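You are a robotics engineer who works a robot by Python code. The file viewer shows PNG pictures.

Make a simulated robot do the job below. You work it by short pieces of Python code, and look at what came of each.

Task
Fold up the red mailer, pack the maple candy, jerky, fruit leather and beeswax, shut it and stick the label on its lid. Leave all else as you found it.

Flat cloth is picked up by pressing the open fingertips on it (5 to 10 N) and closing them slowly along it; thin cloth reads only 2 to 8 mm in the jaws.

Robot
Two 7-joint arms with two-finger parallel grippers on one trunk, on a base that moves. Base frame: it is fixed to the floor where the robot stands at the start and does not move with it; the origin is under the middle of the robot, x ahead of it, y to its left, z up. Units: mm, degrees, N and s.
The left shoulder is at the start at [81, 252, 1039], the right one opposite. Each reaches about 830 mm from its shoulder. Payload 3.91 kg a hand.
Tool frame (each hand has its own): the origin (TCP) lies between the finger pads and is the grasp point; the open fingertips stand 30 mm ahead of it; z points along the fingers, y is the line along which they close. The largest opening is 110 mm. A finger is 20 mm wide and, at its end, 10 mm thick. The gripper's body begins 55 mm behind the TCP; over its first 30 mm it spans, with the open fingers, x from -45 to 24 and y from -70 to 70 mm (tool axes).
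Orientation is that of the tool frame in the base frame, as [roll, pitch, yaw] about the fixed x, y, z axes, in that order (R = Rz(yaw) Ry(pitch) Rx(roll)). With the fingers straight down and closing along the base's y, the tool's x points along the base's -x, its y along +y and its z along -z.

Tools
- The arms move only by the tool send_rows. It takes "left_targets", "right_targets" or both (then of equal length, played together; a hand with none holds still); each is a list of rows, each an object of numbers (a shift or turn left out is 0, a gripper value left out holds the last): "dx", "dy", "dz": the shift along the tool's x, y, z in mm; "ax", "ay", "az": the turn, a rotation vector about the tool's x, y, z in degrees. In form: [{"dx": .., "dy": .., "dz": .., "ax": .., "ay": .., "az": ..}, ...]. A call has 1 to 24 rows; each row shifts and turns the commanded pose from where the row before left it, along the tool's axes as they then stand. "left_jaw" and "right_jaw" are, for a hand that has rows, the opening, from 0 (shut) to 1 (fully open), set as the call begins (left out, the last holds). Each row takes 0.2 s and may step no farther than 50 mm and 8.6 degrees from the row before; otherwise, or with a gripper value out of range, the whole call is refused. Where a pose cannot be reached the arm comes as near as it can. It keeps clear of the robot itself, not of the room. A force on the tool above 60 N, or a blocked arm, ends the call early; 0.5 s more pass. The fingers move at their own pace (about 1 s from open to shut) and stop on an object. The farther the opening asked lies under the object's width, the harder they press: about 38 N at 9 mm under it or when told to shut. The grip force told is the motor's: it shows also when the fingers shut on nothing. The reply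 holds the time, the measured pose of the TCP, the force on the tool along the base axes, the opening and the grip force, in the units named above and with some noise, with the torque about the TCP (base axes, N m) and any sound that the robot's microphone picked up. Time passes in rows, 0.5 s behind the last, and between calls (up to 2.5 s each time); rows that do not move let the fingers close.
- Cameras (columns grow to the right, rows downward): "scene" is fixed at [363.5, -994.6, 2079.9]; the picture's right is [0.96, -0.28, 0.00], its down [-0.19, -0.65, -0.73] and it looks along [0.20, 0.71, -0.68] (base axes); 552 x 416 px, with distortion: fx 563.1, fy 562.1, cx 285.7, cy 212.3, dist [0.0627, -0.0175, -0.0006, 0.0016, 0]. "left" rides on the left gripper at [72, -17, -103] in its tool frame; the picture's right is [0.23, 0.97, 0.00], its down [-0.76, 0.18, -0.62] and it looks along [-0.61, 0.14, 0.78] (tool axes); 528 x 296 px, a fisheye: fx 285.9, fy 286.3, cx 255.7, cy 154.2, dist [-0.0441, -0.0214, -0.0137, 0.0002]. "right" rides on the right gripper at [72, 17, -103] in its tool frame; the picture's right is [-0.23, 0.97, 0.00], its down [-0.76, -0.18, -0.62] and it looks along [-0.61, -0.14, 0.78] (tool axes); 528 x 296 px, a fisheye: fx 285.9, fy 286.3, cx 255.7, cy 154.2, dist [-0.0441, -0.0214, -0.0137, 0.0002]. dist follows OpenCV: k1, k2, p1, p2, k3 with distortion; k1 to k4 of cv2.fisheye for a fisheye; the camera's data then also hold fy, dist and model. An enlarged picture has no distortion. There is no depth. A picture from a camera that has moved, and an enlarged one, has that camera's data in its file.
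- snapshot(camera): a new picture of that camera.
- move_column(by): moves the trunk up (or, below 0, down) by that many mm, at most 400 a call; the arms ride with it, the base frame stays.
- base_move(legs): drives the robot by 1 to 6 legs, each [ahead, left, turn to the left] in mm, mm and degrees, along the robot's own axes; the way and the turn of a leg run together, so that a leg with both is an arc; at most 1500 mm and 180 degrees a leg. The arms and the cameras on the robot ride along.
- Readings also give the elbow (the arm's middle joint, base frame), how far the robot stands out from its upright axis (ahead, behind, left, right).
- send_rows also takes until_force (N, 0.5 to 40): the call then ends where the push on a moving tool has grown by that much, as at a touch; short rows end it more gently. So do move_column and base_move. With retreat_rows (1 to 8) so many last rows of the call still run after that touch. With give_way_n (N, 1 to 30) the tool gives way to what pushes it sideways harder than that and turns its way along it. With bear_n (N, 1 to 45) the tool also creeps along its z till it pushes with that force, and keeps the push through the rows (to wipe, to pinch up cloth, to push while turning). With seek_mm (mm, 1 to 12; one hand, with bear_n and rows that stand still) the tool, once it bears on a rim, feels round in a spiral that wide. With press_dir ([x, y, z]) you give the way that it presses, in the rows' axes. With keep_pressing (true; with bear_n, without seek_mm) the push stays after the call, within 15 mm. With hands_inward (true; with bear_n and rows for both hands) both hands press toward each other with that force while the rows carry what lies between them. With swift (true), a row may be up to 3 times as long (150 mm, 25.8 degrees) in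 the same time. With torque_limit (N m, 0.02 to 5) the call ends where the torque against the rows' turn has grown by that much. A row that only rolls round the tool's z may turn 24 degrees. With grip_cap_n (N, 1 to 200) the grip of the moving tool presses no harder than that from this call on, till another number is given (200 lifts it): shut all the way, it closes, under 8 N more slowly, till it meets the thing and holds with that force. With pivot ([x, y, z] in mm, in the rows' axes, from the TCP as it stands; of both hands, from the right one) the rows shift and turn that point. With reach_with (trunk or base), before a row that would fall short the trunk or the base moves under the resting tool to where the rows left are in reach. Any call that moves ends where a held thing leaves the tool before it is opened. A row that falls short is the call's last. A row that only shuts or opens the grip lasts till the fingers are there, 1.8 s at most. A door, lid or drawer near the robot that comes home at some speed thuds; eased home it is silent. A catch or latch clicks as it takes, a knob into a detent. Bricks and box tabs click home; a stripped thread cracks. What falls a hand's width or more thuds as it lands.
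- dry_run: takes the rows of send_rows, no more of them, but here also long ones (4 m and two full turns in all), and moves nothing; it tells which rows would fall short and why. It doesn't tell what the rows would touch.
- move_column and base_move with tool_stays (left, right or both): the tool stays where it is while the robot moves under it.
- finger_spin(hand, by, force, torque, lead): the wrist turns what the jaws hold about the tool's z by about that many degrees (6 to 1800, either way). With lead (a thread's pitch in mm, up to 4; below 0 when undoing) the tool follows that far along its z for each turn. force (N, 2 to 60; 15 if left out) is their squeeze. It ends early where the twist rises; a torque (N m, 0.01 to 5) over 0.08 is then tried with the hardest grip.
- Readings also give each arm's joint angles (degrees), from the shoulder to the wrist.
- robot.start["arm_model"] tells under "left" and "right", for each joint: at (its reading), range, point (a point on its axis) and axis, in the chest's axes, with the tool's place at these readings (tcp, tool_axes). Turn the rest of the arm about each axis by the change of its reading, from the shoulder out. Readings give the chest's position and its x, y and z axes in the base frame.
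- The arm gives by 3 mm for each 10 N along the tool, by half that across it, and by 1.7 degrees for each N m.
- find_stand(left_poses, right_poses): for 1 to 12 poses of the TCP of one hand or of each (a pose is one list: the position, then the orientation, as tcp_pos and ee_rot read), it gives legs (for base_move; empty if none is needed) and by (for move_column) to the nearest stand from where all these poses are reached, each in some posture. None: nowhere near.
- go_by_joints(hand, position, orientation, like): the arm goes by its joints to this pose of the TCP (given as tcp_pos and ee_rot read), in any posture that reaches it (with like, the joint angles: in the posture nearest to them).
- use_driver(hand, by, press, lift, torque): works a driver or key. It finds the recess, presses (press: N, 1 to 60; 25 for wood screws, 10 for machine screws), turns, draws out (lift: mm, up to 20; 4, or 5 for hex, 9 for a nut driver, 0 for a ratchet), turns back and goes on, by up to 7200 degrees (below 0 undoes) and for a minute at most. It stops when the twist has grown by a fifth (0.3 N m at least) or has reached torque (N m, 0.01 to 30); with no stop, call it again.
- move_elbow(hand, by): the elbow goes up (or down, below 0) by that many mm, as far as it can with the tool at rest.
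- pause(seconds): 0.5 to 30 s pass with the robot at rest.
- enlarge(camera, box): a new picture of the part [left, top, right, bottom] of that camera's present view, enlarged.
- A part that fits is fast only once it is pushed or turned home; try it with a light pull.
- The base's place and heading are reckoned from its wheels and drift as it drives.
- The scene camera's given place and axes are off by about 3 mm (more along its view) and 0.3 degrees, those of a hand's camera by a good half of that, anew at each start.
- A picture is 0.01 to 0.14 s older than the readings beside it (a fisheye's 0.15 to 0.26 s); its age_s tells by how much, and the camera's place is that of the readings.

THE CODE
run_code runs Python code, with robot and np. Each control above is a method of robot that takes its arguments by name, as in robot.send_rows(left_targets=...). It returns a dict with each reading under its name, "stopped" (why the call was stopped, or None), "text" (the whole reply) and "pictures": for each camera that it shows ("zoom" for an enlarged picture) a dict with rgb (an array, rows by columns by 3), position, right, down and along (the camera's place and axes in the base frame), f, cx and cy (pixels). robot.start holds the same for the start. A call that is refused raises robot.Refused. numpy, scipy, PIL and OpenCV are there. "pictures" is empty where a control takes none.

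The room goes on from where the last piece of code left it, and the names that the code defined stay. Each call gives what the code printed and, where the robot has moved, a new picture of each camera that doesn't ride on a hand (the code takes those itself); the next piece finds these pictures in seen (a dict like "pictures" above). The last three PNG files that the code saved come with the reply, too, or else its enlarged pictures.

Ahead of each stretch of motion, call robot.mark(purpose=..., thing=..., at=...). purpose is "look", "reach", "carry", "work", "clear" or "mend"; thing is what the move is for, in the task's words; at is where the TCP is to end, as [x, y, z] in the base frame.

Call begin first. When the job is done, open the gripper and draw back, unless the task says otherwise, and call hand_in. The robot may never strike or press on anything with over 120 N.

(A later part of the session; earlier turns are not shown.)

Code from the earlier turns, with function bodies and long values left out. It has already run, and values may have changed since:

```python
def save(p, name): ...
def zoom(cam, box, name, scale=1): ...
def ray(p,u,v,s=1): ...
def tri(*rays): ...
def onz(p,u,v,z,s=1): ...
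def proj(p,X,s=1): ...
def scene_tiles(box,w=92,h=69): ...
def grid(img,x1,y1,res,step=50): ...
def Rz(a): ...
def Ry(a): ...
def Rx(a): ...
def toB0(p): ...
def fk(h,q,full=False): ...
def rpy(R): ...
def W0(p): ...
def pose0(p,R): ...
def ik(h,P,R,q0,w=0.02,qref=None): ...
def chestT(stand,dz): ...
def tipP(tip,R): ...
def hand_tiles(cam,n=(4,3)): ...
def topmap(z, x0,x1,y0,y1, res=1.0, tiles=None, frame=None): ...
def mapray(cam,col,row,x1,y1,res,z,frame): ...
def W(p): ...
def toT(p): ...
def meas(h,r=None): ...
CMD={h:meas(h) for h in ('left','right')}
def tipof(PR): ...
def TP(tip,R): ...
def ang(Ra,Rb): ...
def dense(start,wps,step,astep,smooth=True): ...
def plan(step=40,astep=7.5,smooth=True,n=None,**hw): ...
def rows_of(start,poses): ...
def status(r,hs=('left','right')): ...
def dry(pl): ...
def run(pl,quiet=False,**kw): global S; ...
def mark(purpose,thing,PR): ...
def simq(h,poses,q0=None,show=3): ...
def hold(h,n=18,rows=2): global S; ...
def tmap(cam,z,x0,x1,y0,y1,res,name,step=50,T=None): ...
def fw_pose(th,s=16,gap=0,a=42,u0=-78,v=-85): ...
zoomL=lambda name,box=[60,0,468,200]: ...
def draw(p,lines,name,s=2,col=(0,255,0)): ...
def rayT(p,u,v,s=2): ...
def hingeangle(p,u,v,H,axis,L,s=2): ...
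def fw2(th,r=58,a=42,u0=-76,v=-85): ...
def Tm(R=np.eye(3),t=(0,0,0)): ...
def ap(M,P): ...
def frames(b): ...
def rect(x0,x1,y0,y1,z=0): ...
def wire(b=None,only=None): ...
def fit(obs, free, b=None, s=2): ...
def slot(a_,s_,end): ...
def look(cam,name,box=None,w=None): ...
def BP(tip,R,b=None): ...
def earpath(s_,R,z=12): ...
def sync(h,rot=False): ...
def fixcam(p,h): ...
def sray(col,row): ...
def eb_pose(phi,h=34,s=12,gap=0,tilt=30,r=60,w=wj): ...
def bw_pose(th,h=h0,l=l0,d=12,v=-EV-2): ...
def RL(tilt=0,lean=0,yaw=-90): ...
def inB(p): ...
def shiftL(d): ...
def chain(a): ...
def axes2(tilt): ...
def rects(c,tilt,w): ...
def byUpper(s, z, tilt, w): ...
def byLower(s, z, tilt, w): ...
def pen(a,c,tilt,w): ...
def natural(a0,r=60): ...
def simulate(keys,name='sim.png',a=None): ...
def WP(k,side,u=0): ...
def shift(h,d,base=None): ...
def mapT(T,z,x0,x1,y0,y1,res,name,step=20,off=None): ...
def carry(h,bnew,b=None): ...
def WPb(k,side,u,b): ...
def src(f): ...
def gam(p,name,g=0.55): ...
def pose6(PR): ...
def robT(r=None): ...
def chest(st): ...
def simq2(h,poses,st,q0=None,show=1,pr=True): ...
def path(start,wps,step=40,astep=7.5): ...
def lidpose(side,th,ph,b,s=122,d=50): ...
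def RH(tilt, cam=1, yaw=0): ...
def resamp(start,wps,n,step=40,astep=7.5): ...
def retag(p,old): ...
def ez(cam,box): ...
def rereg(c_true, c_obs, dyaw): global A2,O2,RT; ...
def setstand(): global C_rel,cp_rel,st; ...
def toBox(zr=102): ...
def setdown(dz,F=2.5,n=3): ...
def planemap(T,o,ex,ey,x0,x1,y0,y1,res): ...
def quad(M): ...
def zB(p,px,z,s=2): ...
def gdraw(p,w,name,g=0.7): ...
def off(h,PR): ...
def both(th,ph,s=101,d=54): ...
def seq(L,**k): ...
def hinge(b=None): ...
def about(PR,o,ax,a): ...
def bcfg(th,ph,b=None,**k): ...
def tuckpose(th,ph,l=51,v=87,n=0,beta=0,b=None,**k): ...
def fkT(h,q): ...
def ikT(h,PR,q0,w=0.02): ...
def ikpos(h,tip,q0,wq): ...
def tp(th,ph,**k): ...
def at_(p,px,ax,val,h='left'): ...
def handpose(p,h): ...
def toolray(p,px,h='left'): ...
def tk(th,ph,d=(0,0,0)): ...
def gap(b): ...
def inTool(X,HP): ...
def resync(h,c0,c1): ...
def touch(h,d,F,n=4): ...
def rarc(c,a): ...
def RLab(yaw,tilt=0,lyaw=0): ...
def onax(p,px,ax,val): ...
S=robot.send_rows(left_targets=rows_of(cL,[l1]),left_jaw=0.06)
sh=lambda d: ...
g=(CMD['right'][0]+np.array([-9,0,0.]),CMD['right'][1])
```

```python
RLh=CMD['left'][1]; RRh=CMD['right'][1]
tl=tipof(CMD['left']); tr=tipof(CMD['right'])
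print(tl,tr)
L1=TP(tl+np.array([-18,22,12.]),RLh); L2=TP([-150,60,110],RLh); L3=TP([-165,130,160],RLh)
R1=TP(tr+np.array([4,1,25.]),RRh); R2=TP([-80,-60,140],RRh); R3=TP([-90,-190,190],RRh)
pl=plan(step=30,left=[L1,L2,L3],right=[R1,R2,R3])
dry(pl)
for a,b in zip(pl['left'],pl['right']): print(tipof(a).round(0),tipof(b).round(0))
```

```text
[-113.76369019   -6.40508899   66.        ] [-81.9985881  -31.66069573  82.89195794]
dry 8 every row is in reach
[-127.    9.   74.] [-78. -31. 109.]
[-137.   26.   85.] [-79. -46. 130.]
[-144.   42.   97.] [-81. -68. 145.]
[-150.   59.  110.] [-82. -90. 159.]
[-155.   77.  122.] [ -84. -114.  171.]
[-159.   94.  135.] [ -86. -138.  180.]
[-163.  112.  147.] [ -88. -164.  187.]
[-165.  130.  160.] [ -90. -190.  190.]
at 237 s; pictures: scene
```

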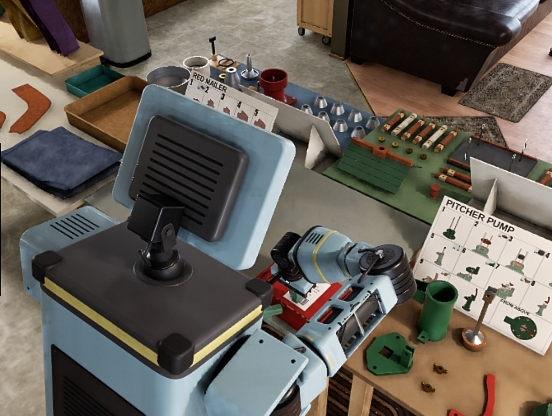

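```python
L3=TP([-165,130,160],RLh); R3=TP([-90,-170,190],RRh)
pl=plan(step=30,left=[L1,L2,L3],right=[R1,R2,R3])
mark('clear','red mailer',R3)
run({h:p[:2] for h,p in pl.items()})
if not S['stopped']:
    run({h:p[2:] for h,p in pl.items()},left_jaw=1.0,right_jaw=1.0)
p1=look('scene','a_scene.png',[245,235,365,345])
p2=look('right','a_right.png')
p3=look('left','a_left.png')
```

```text
left: tip [-138.    28.9   82.1] z-dir [ 0.85 -0.52 -0.09] dev [ 1.3 -1.6 -5.5] 0.7deg F [ 0.6 -0.   0. ] M [ 0.02 -0.01 -0.02] w 0.2 g 5.4 q [-3, 18, -30, 120, 4, -10, -86]
 right: tip [-79.2 -45.8 122.8] z-dir [ 0.14  0.   -0.99] dev [-0.   1.9 -8.2] 0.2deg F [ 0.3  0.4 -0.2] M [-0.    0.01  0.02] w 0.0 g 28.6 q [115, 15, -114, 103, 85, -67, 92]
 t 238.2 stopped: None ["left joints allow a turn about the tool's z of: [180.0, -120.0]", "right joints allow a turn about the tool's z of: [80.0, -260.0]", 'stops so far: 1']
 left: tip [-164.1  127.8  159. ] z-dir [ 0.85 -0.53 -0.09] dev [ 1.  -2.1 -0.8] 0.5deg F [ 0.3 -0.1  0.3] M [ 0.02  0.02 -0.02] w 109.9 g 0.1 q [-11, 36, -16, 138, 18, -13, -82]
 right: tip [ -87.9 -168.2  181.3] z-dir [ 0.13  0.   -0.99] dev [ 2.2  1.7 -8.7] 0.3deg F [ 0.4 -0.1  0. ] M [ 0.01 -0.03  0.  ] w 110.0 g 0.1 q [125, 38, -116, 119, 88, -69, 84]
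 t 239.8 stopped: None ["left joints allow a turn about the tool's z of: [180.0, -180.0]", "right joints allow a turn about the tool's z of: [80.0, -250.0]", 'stops so far: 1']
at 240 s; pictures: scene, a_scene.png, a_right.png, a_left.png
```

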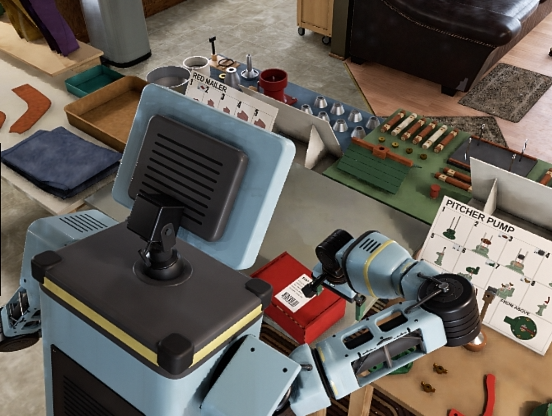

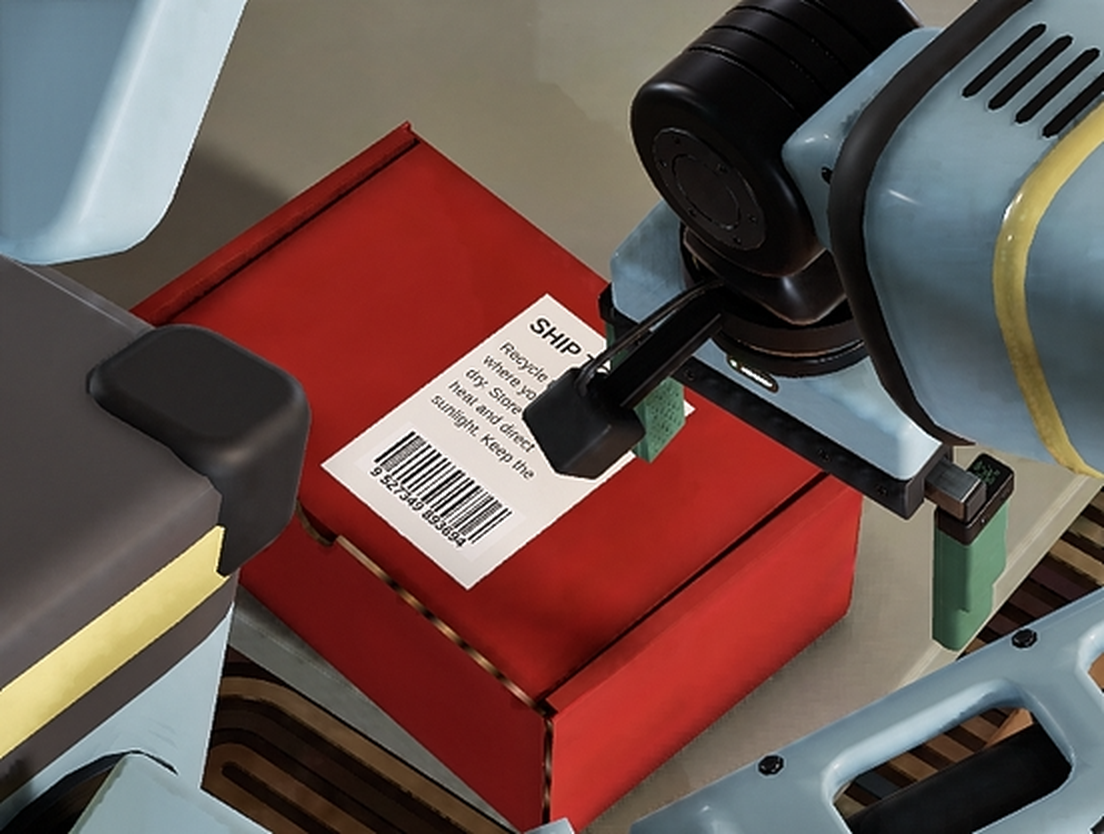

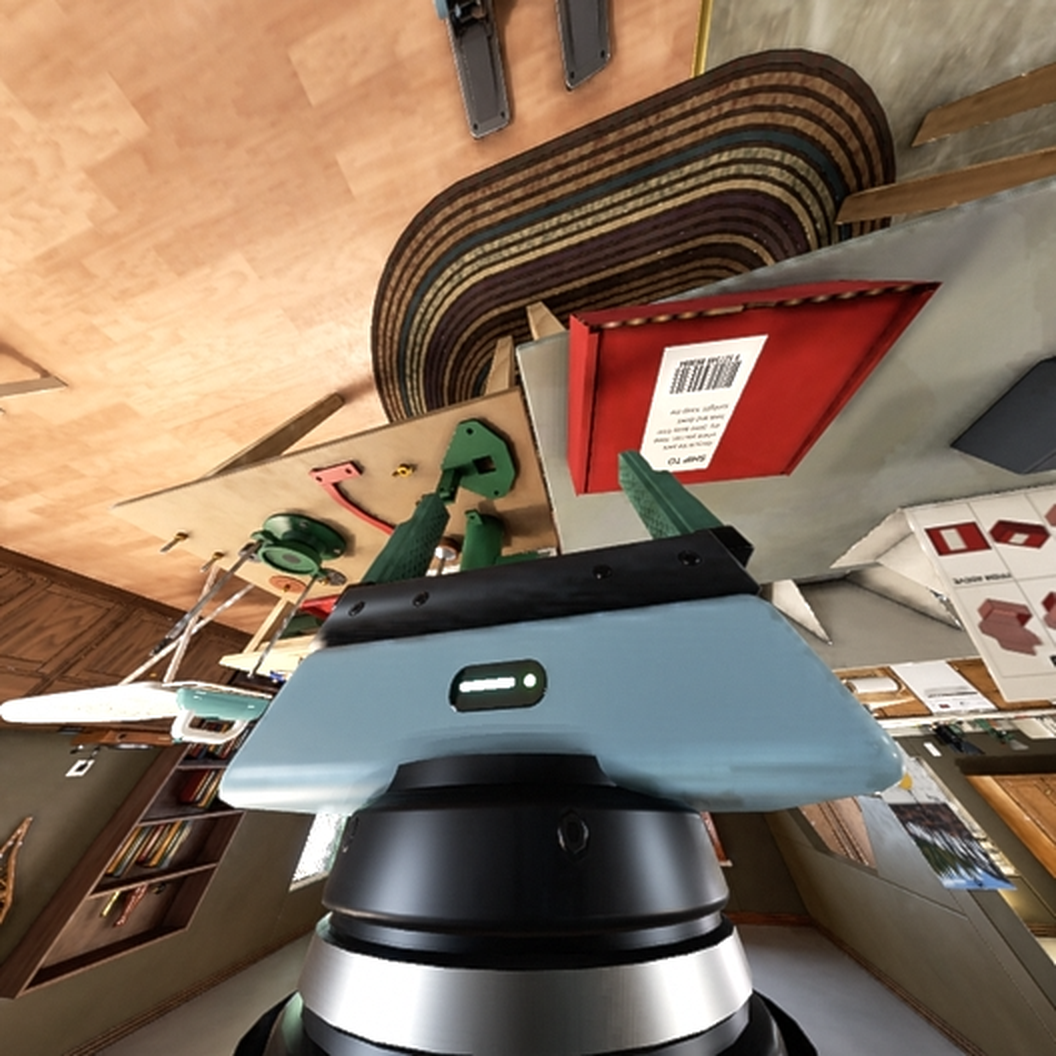

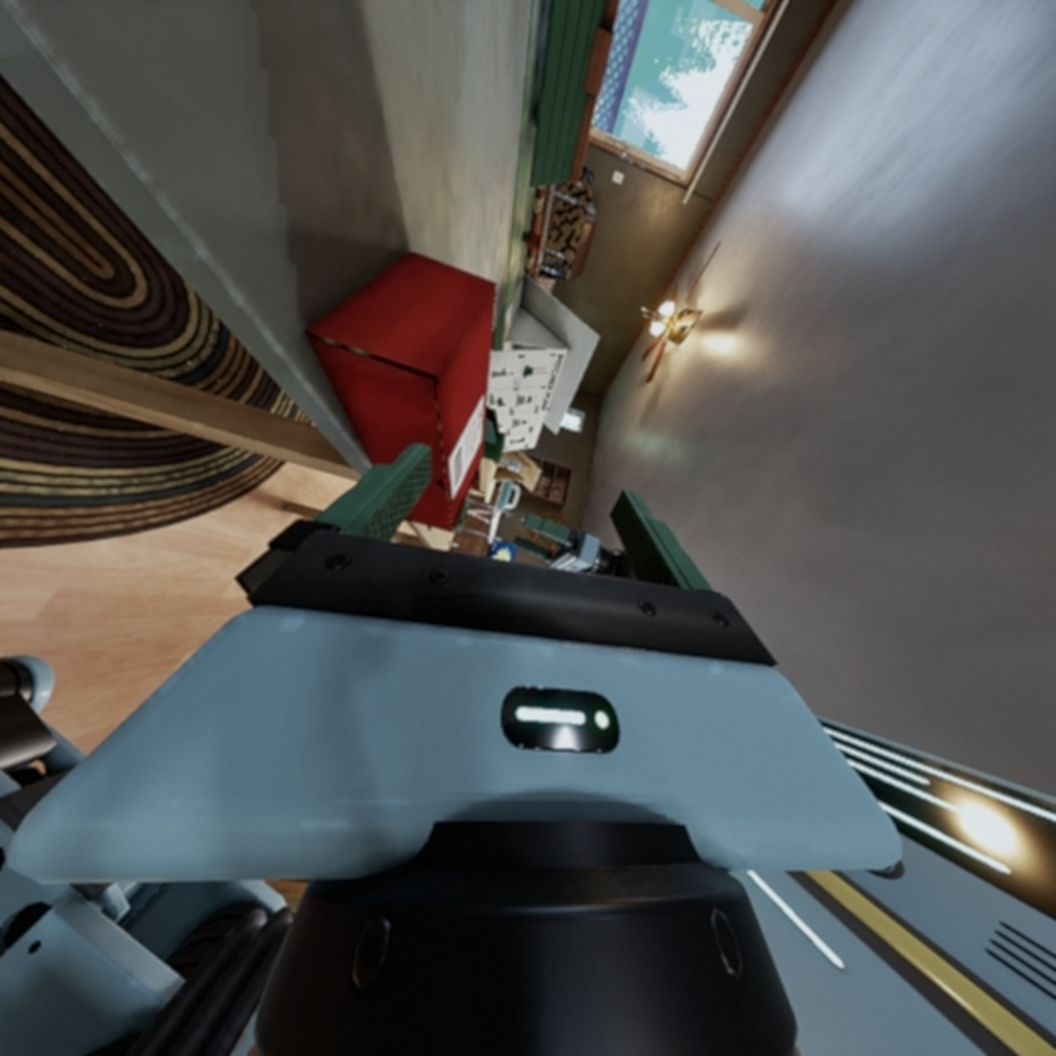

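```python
import cv2
def px_of(cam,ptsT):
    p=robot.snapshot(camera=cam)['pictures'][cam]
    out=[]
    for q in ptsT:
        d=np.array(W(np.array(q,float)))-np.array(p['position'])
        x,y,z=d@np.array(p['right']),d@np.array(p['down']),d@np.array(p['along'])
        r=np.hypot(x,y); th=np.arctan2(r,z); k=[-0.0441,-0.0214,-0.0137,0.0002]
        td=th*(1+k[0]*th**2+k[1]*th**4+k[2]*th**6+k[3]*th**8)
        out.append((285.9*td*x/r+255.7,286.3*td*y/r+154.2))
    return np.array(out)
cs=[(u,v,z) for u in(-112,48) for v in(-130,110) for z in(0,82)]
for cam in('right','left'):
    q=px_of(cam,cs); b=[max(0,int(q[:,0].min()-6)),max(0,int(q[:,1].min()-6)),min(528,int(q[:,0].max()+6)),min(296,int(q[:,1].max()+6))]
    print(cam,b); p=ez(cam,b); gdraw(p,[],f'f_{cam}.png',0.7)
p1=look('scene','a_scene.png',[262,272,332,342])
```

```text
right [274, 0, 497, 148]
left [71, 0, 234, 154]
at 240 s; pictures: f_right.png, f_left.png, a_scene.png
```

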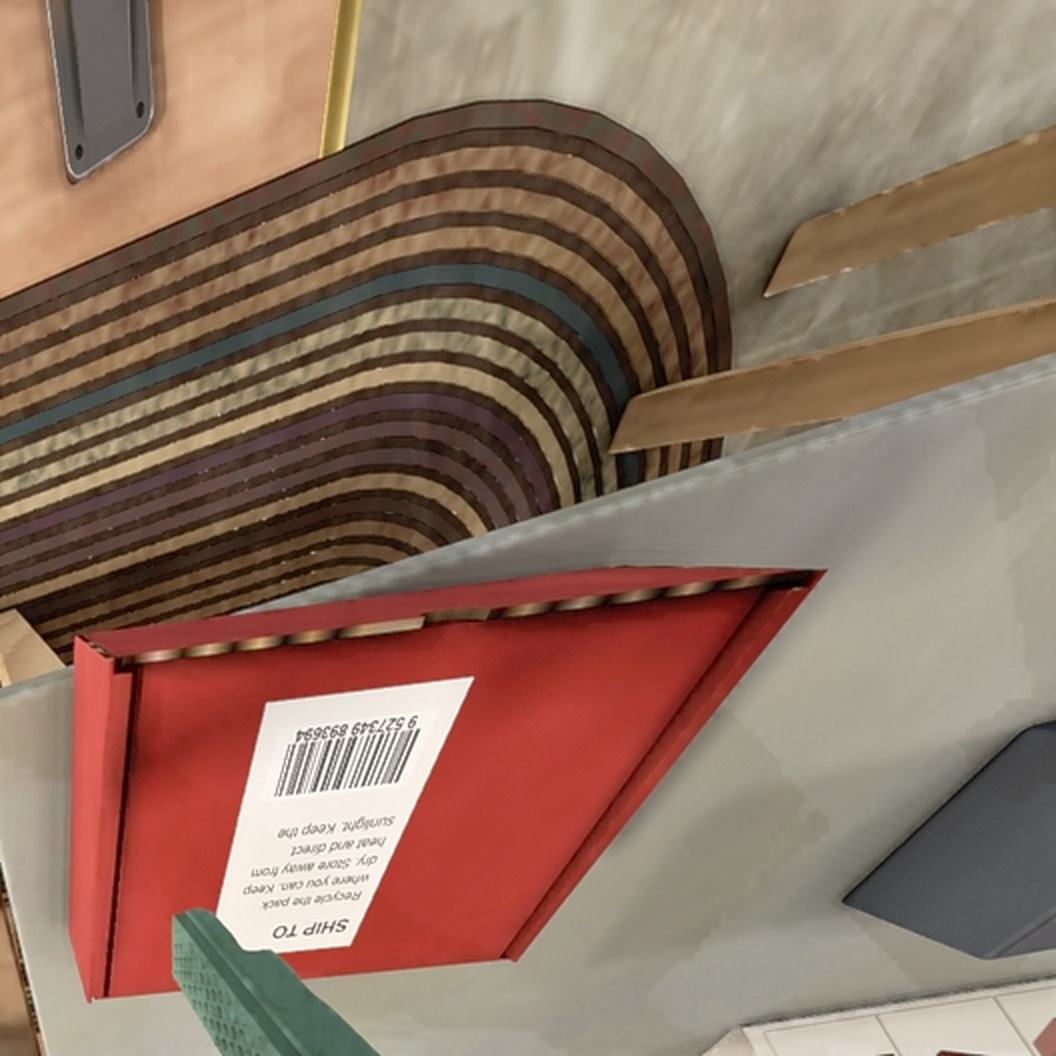

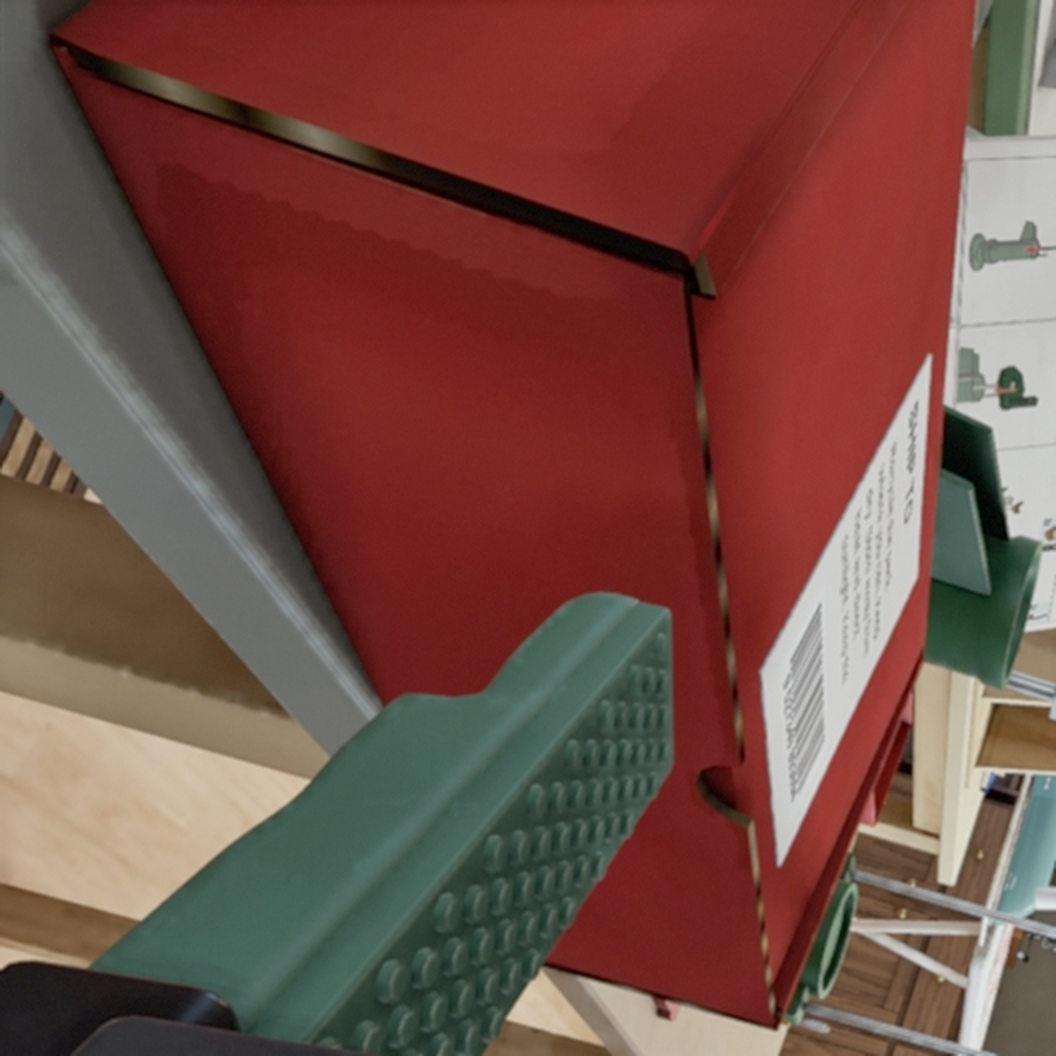

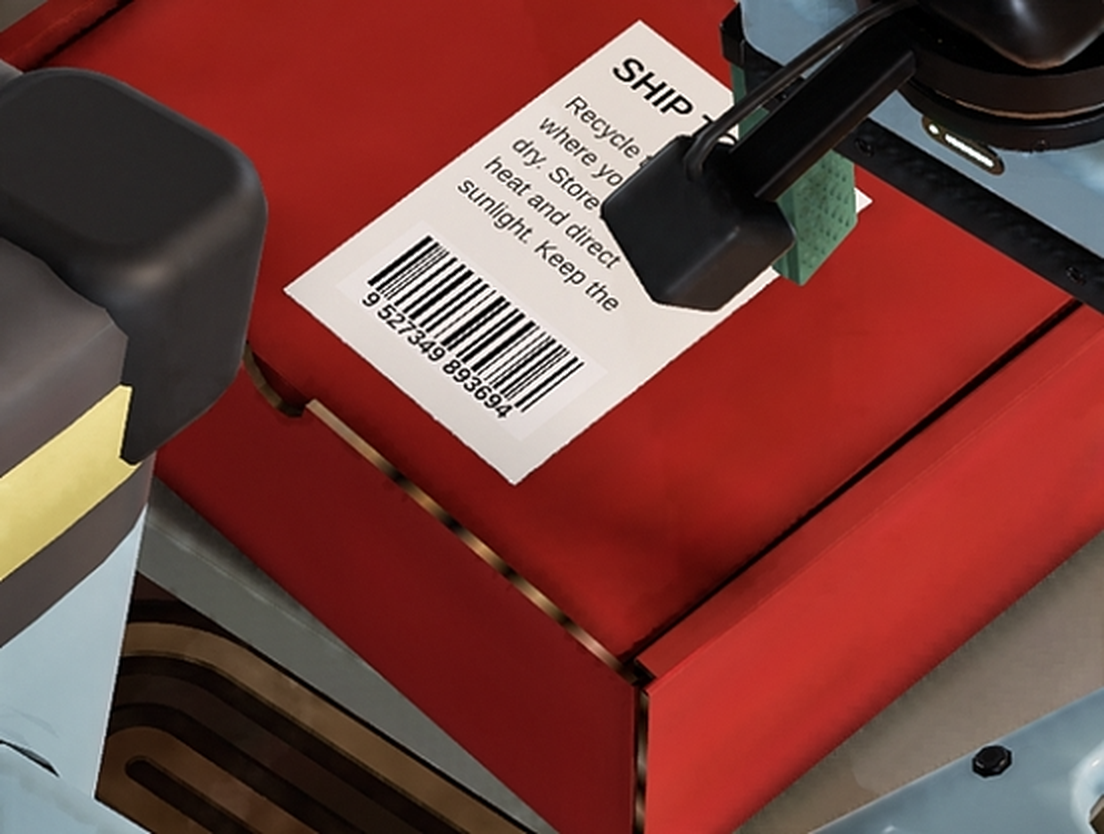

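Request:
hand_in()

```text
Handed in.
```

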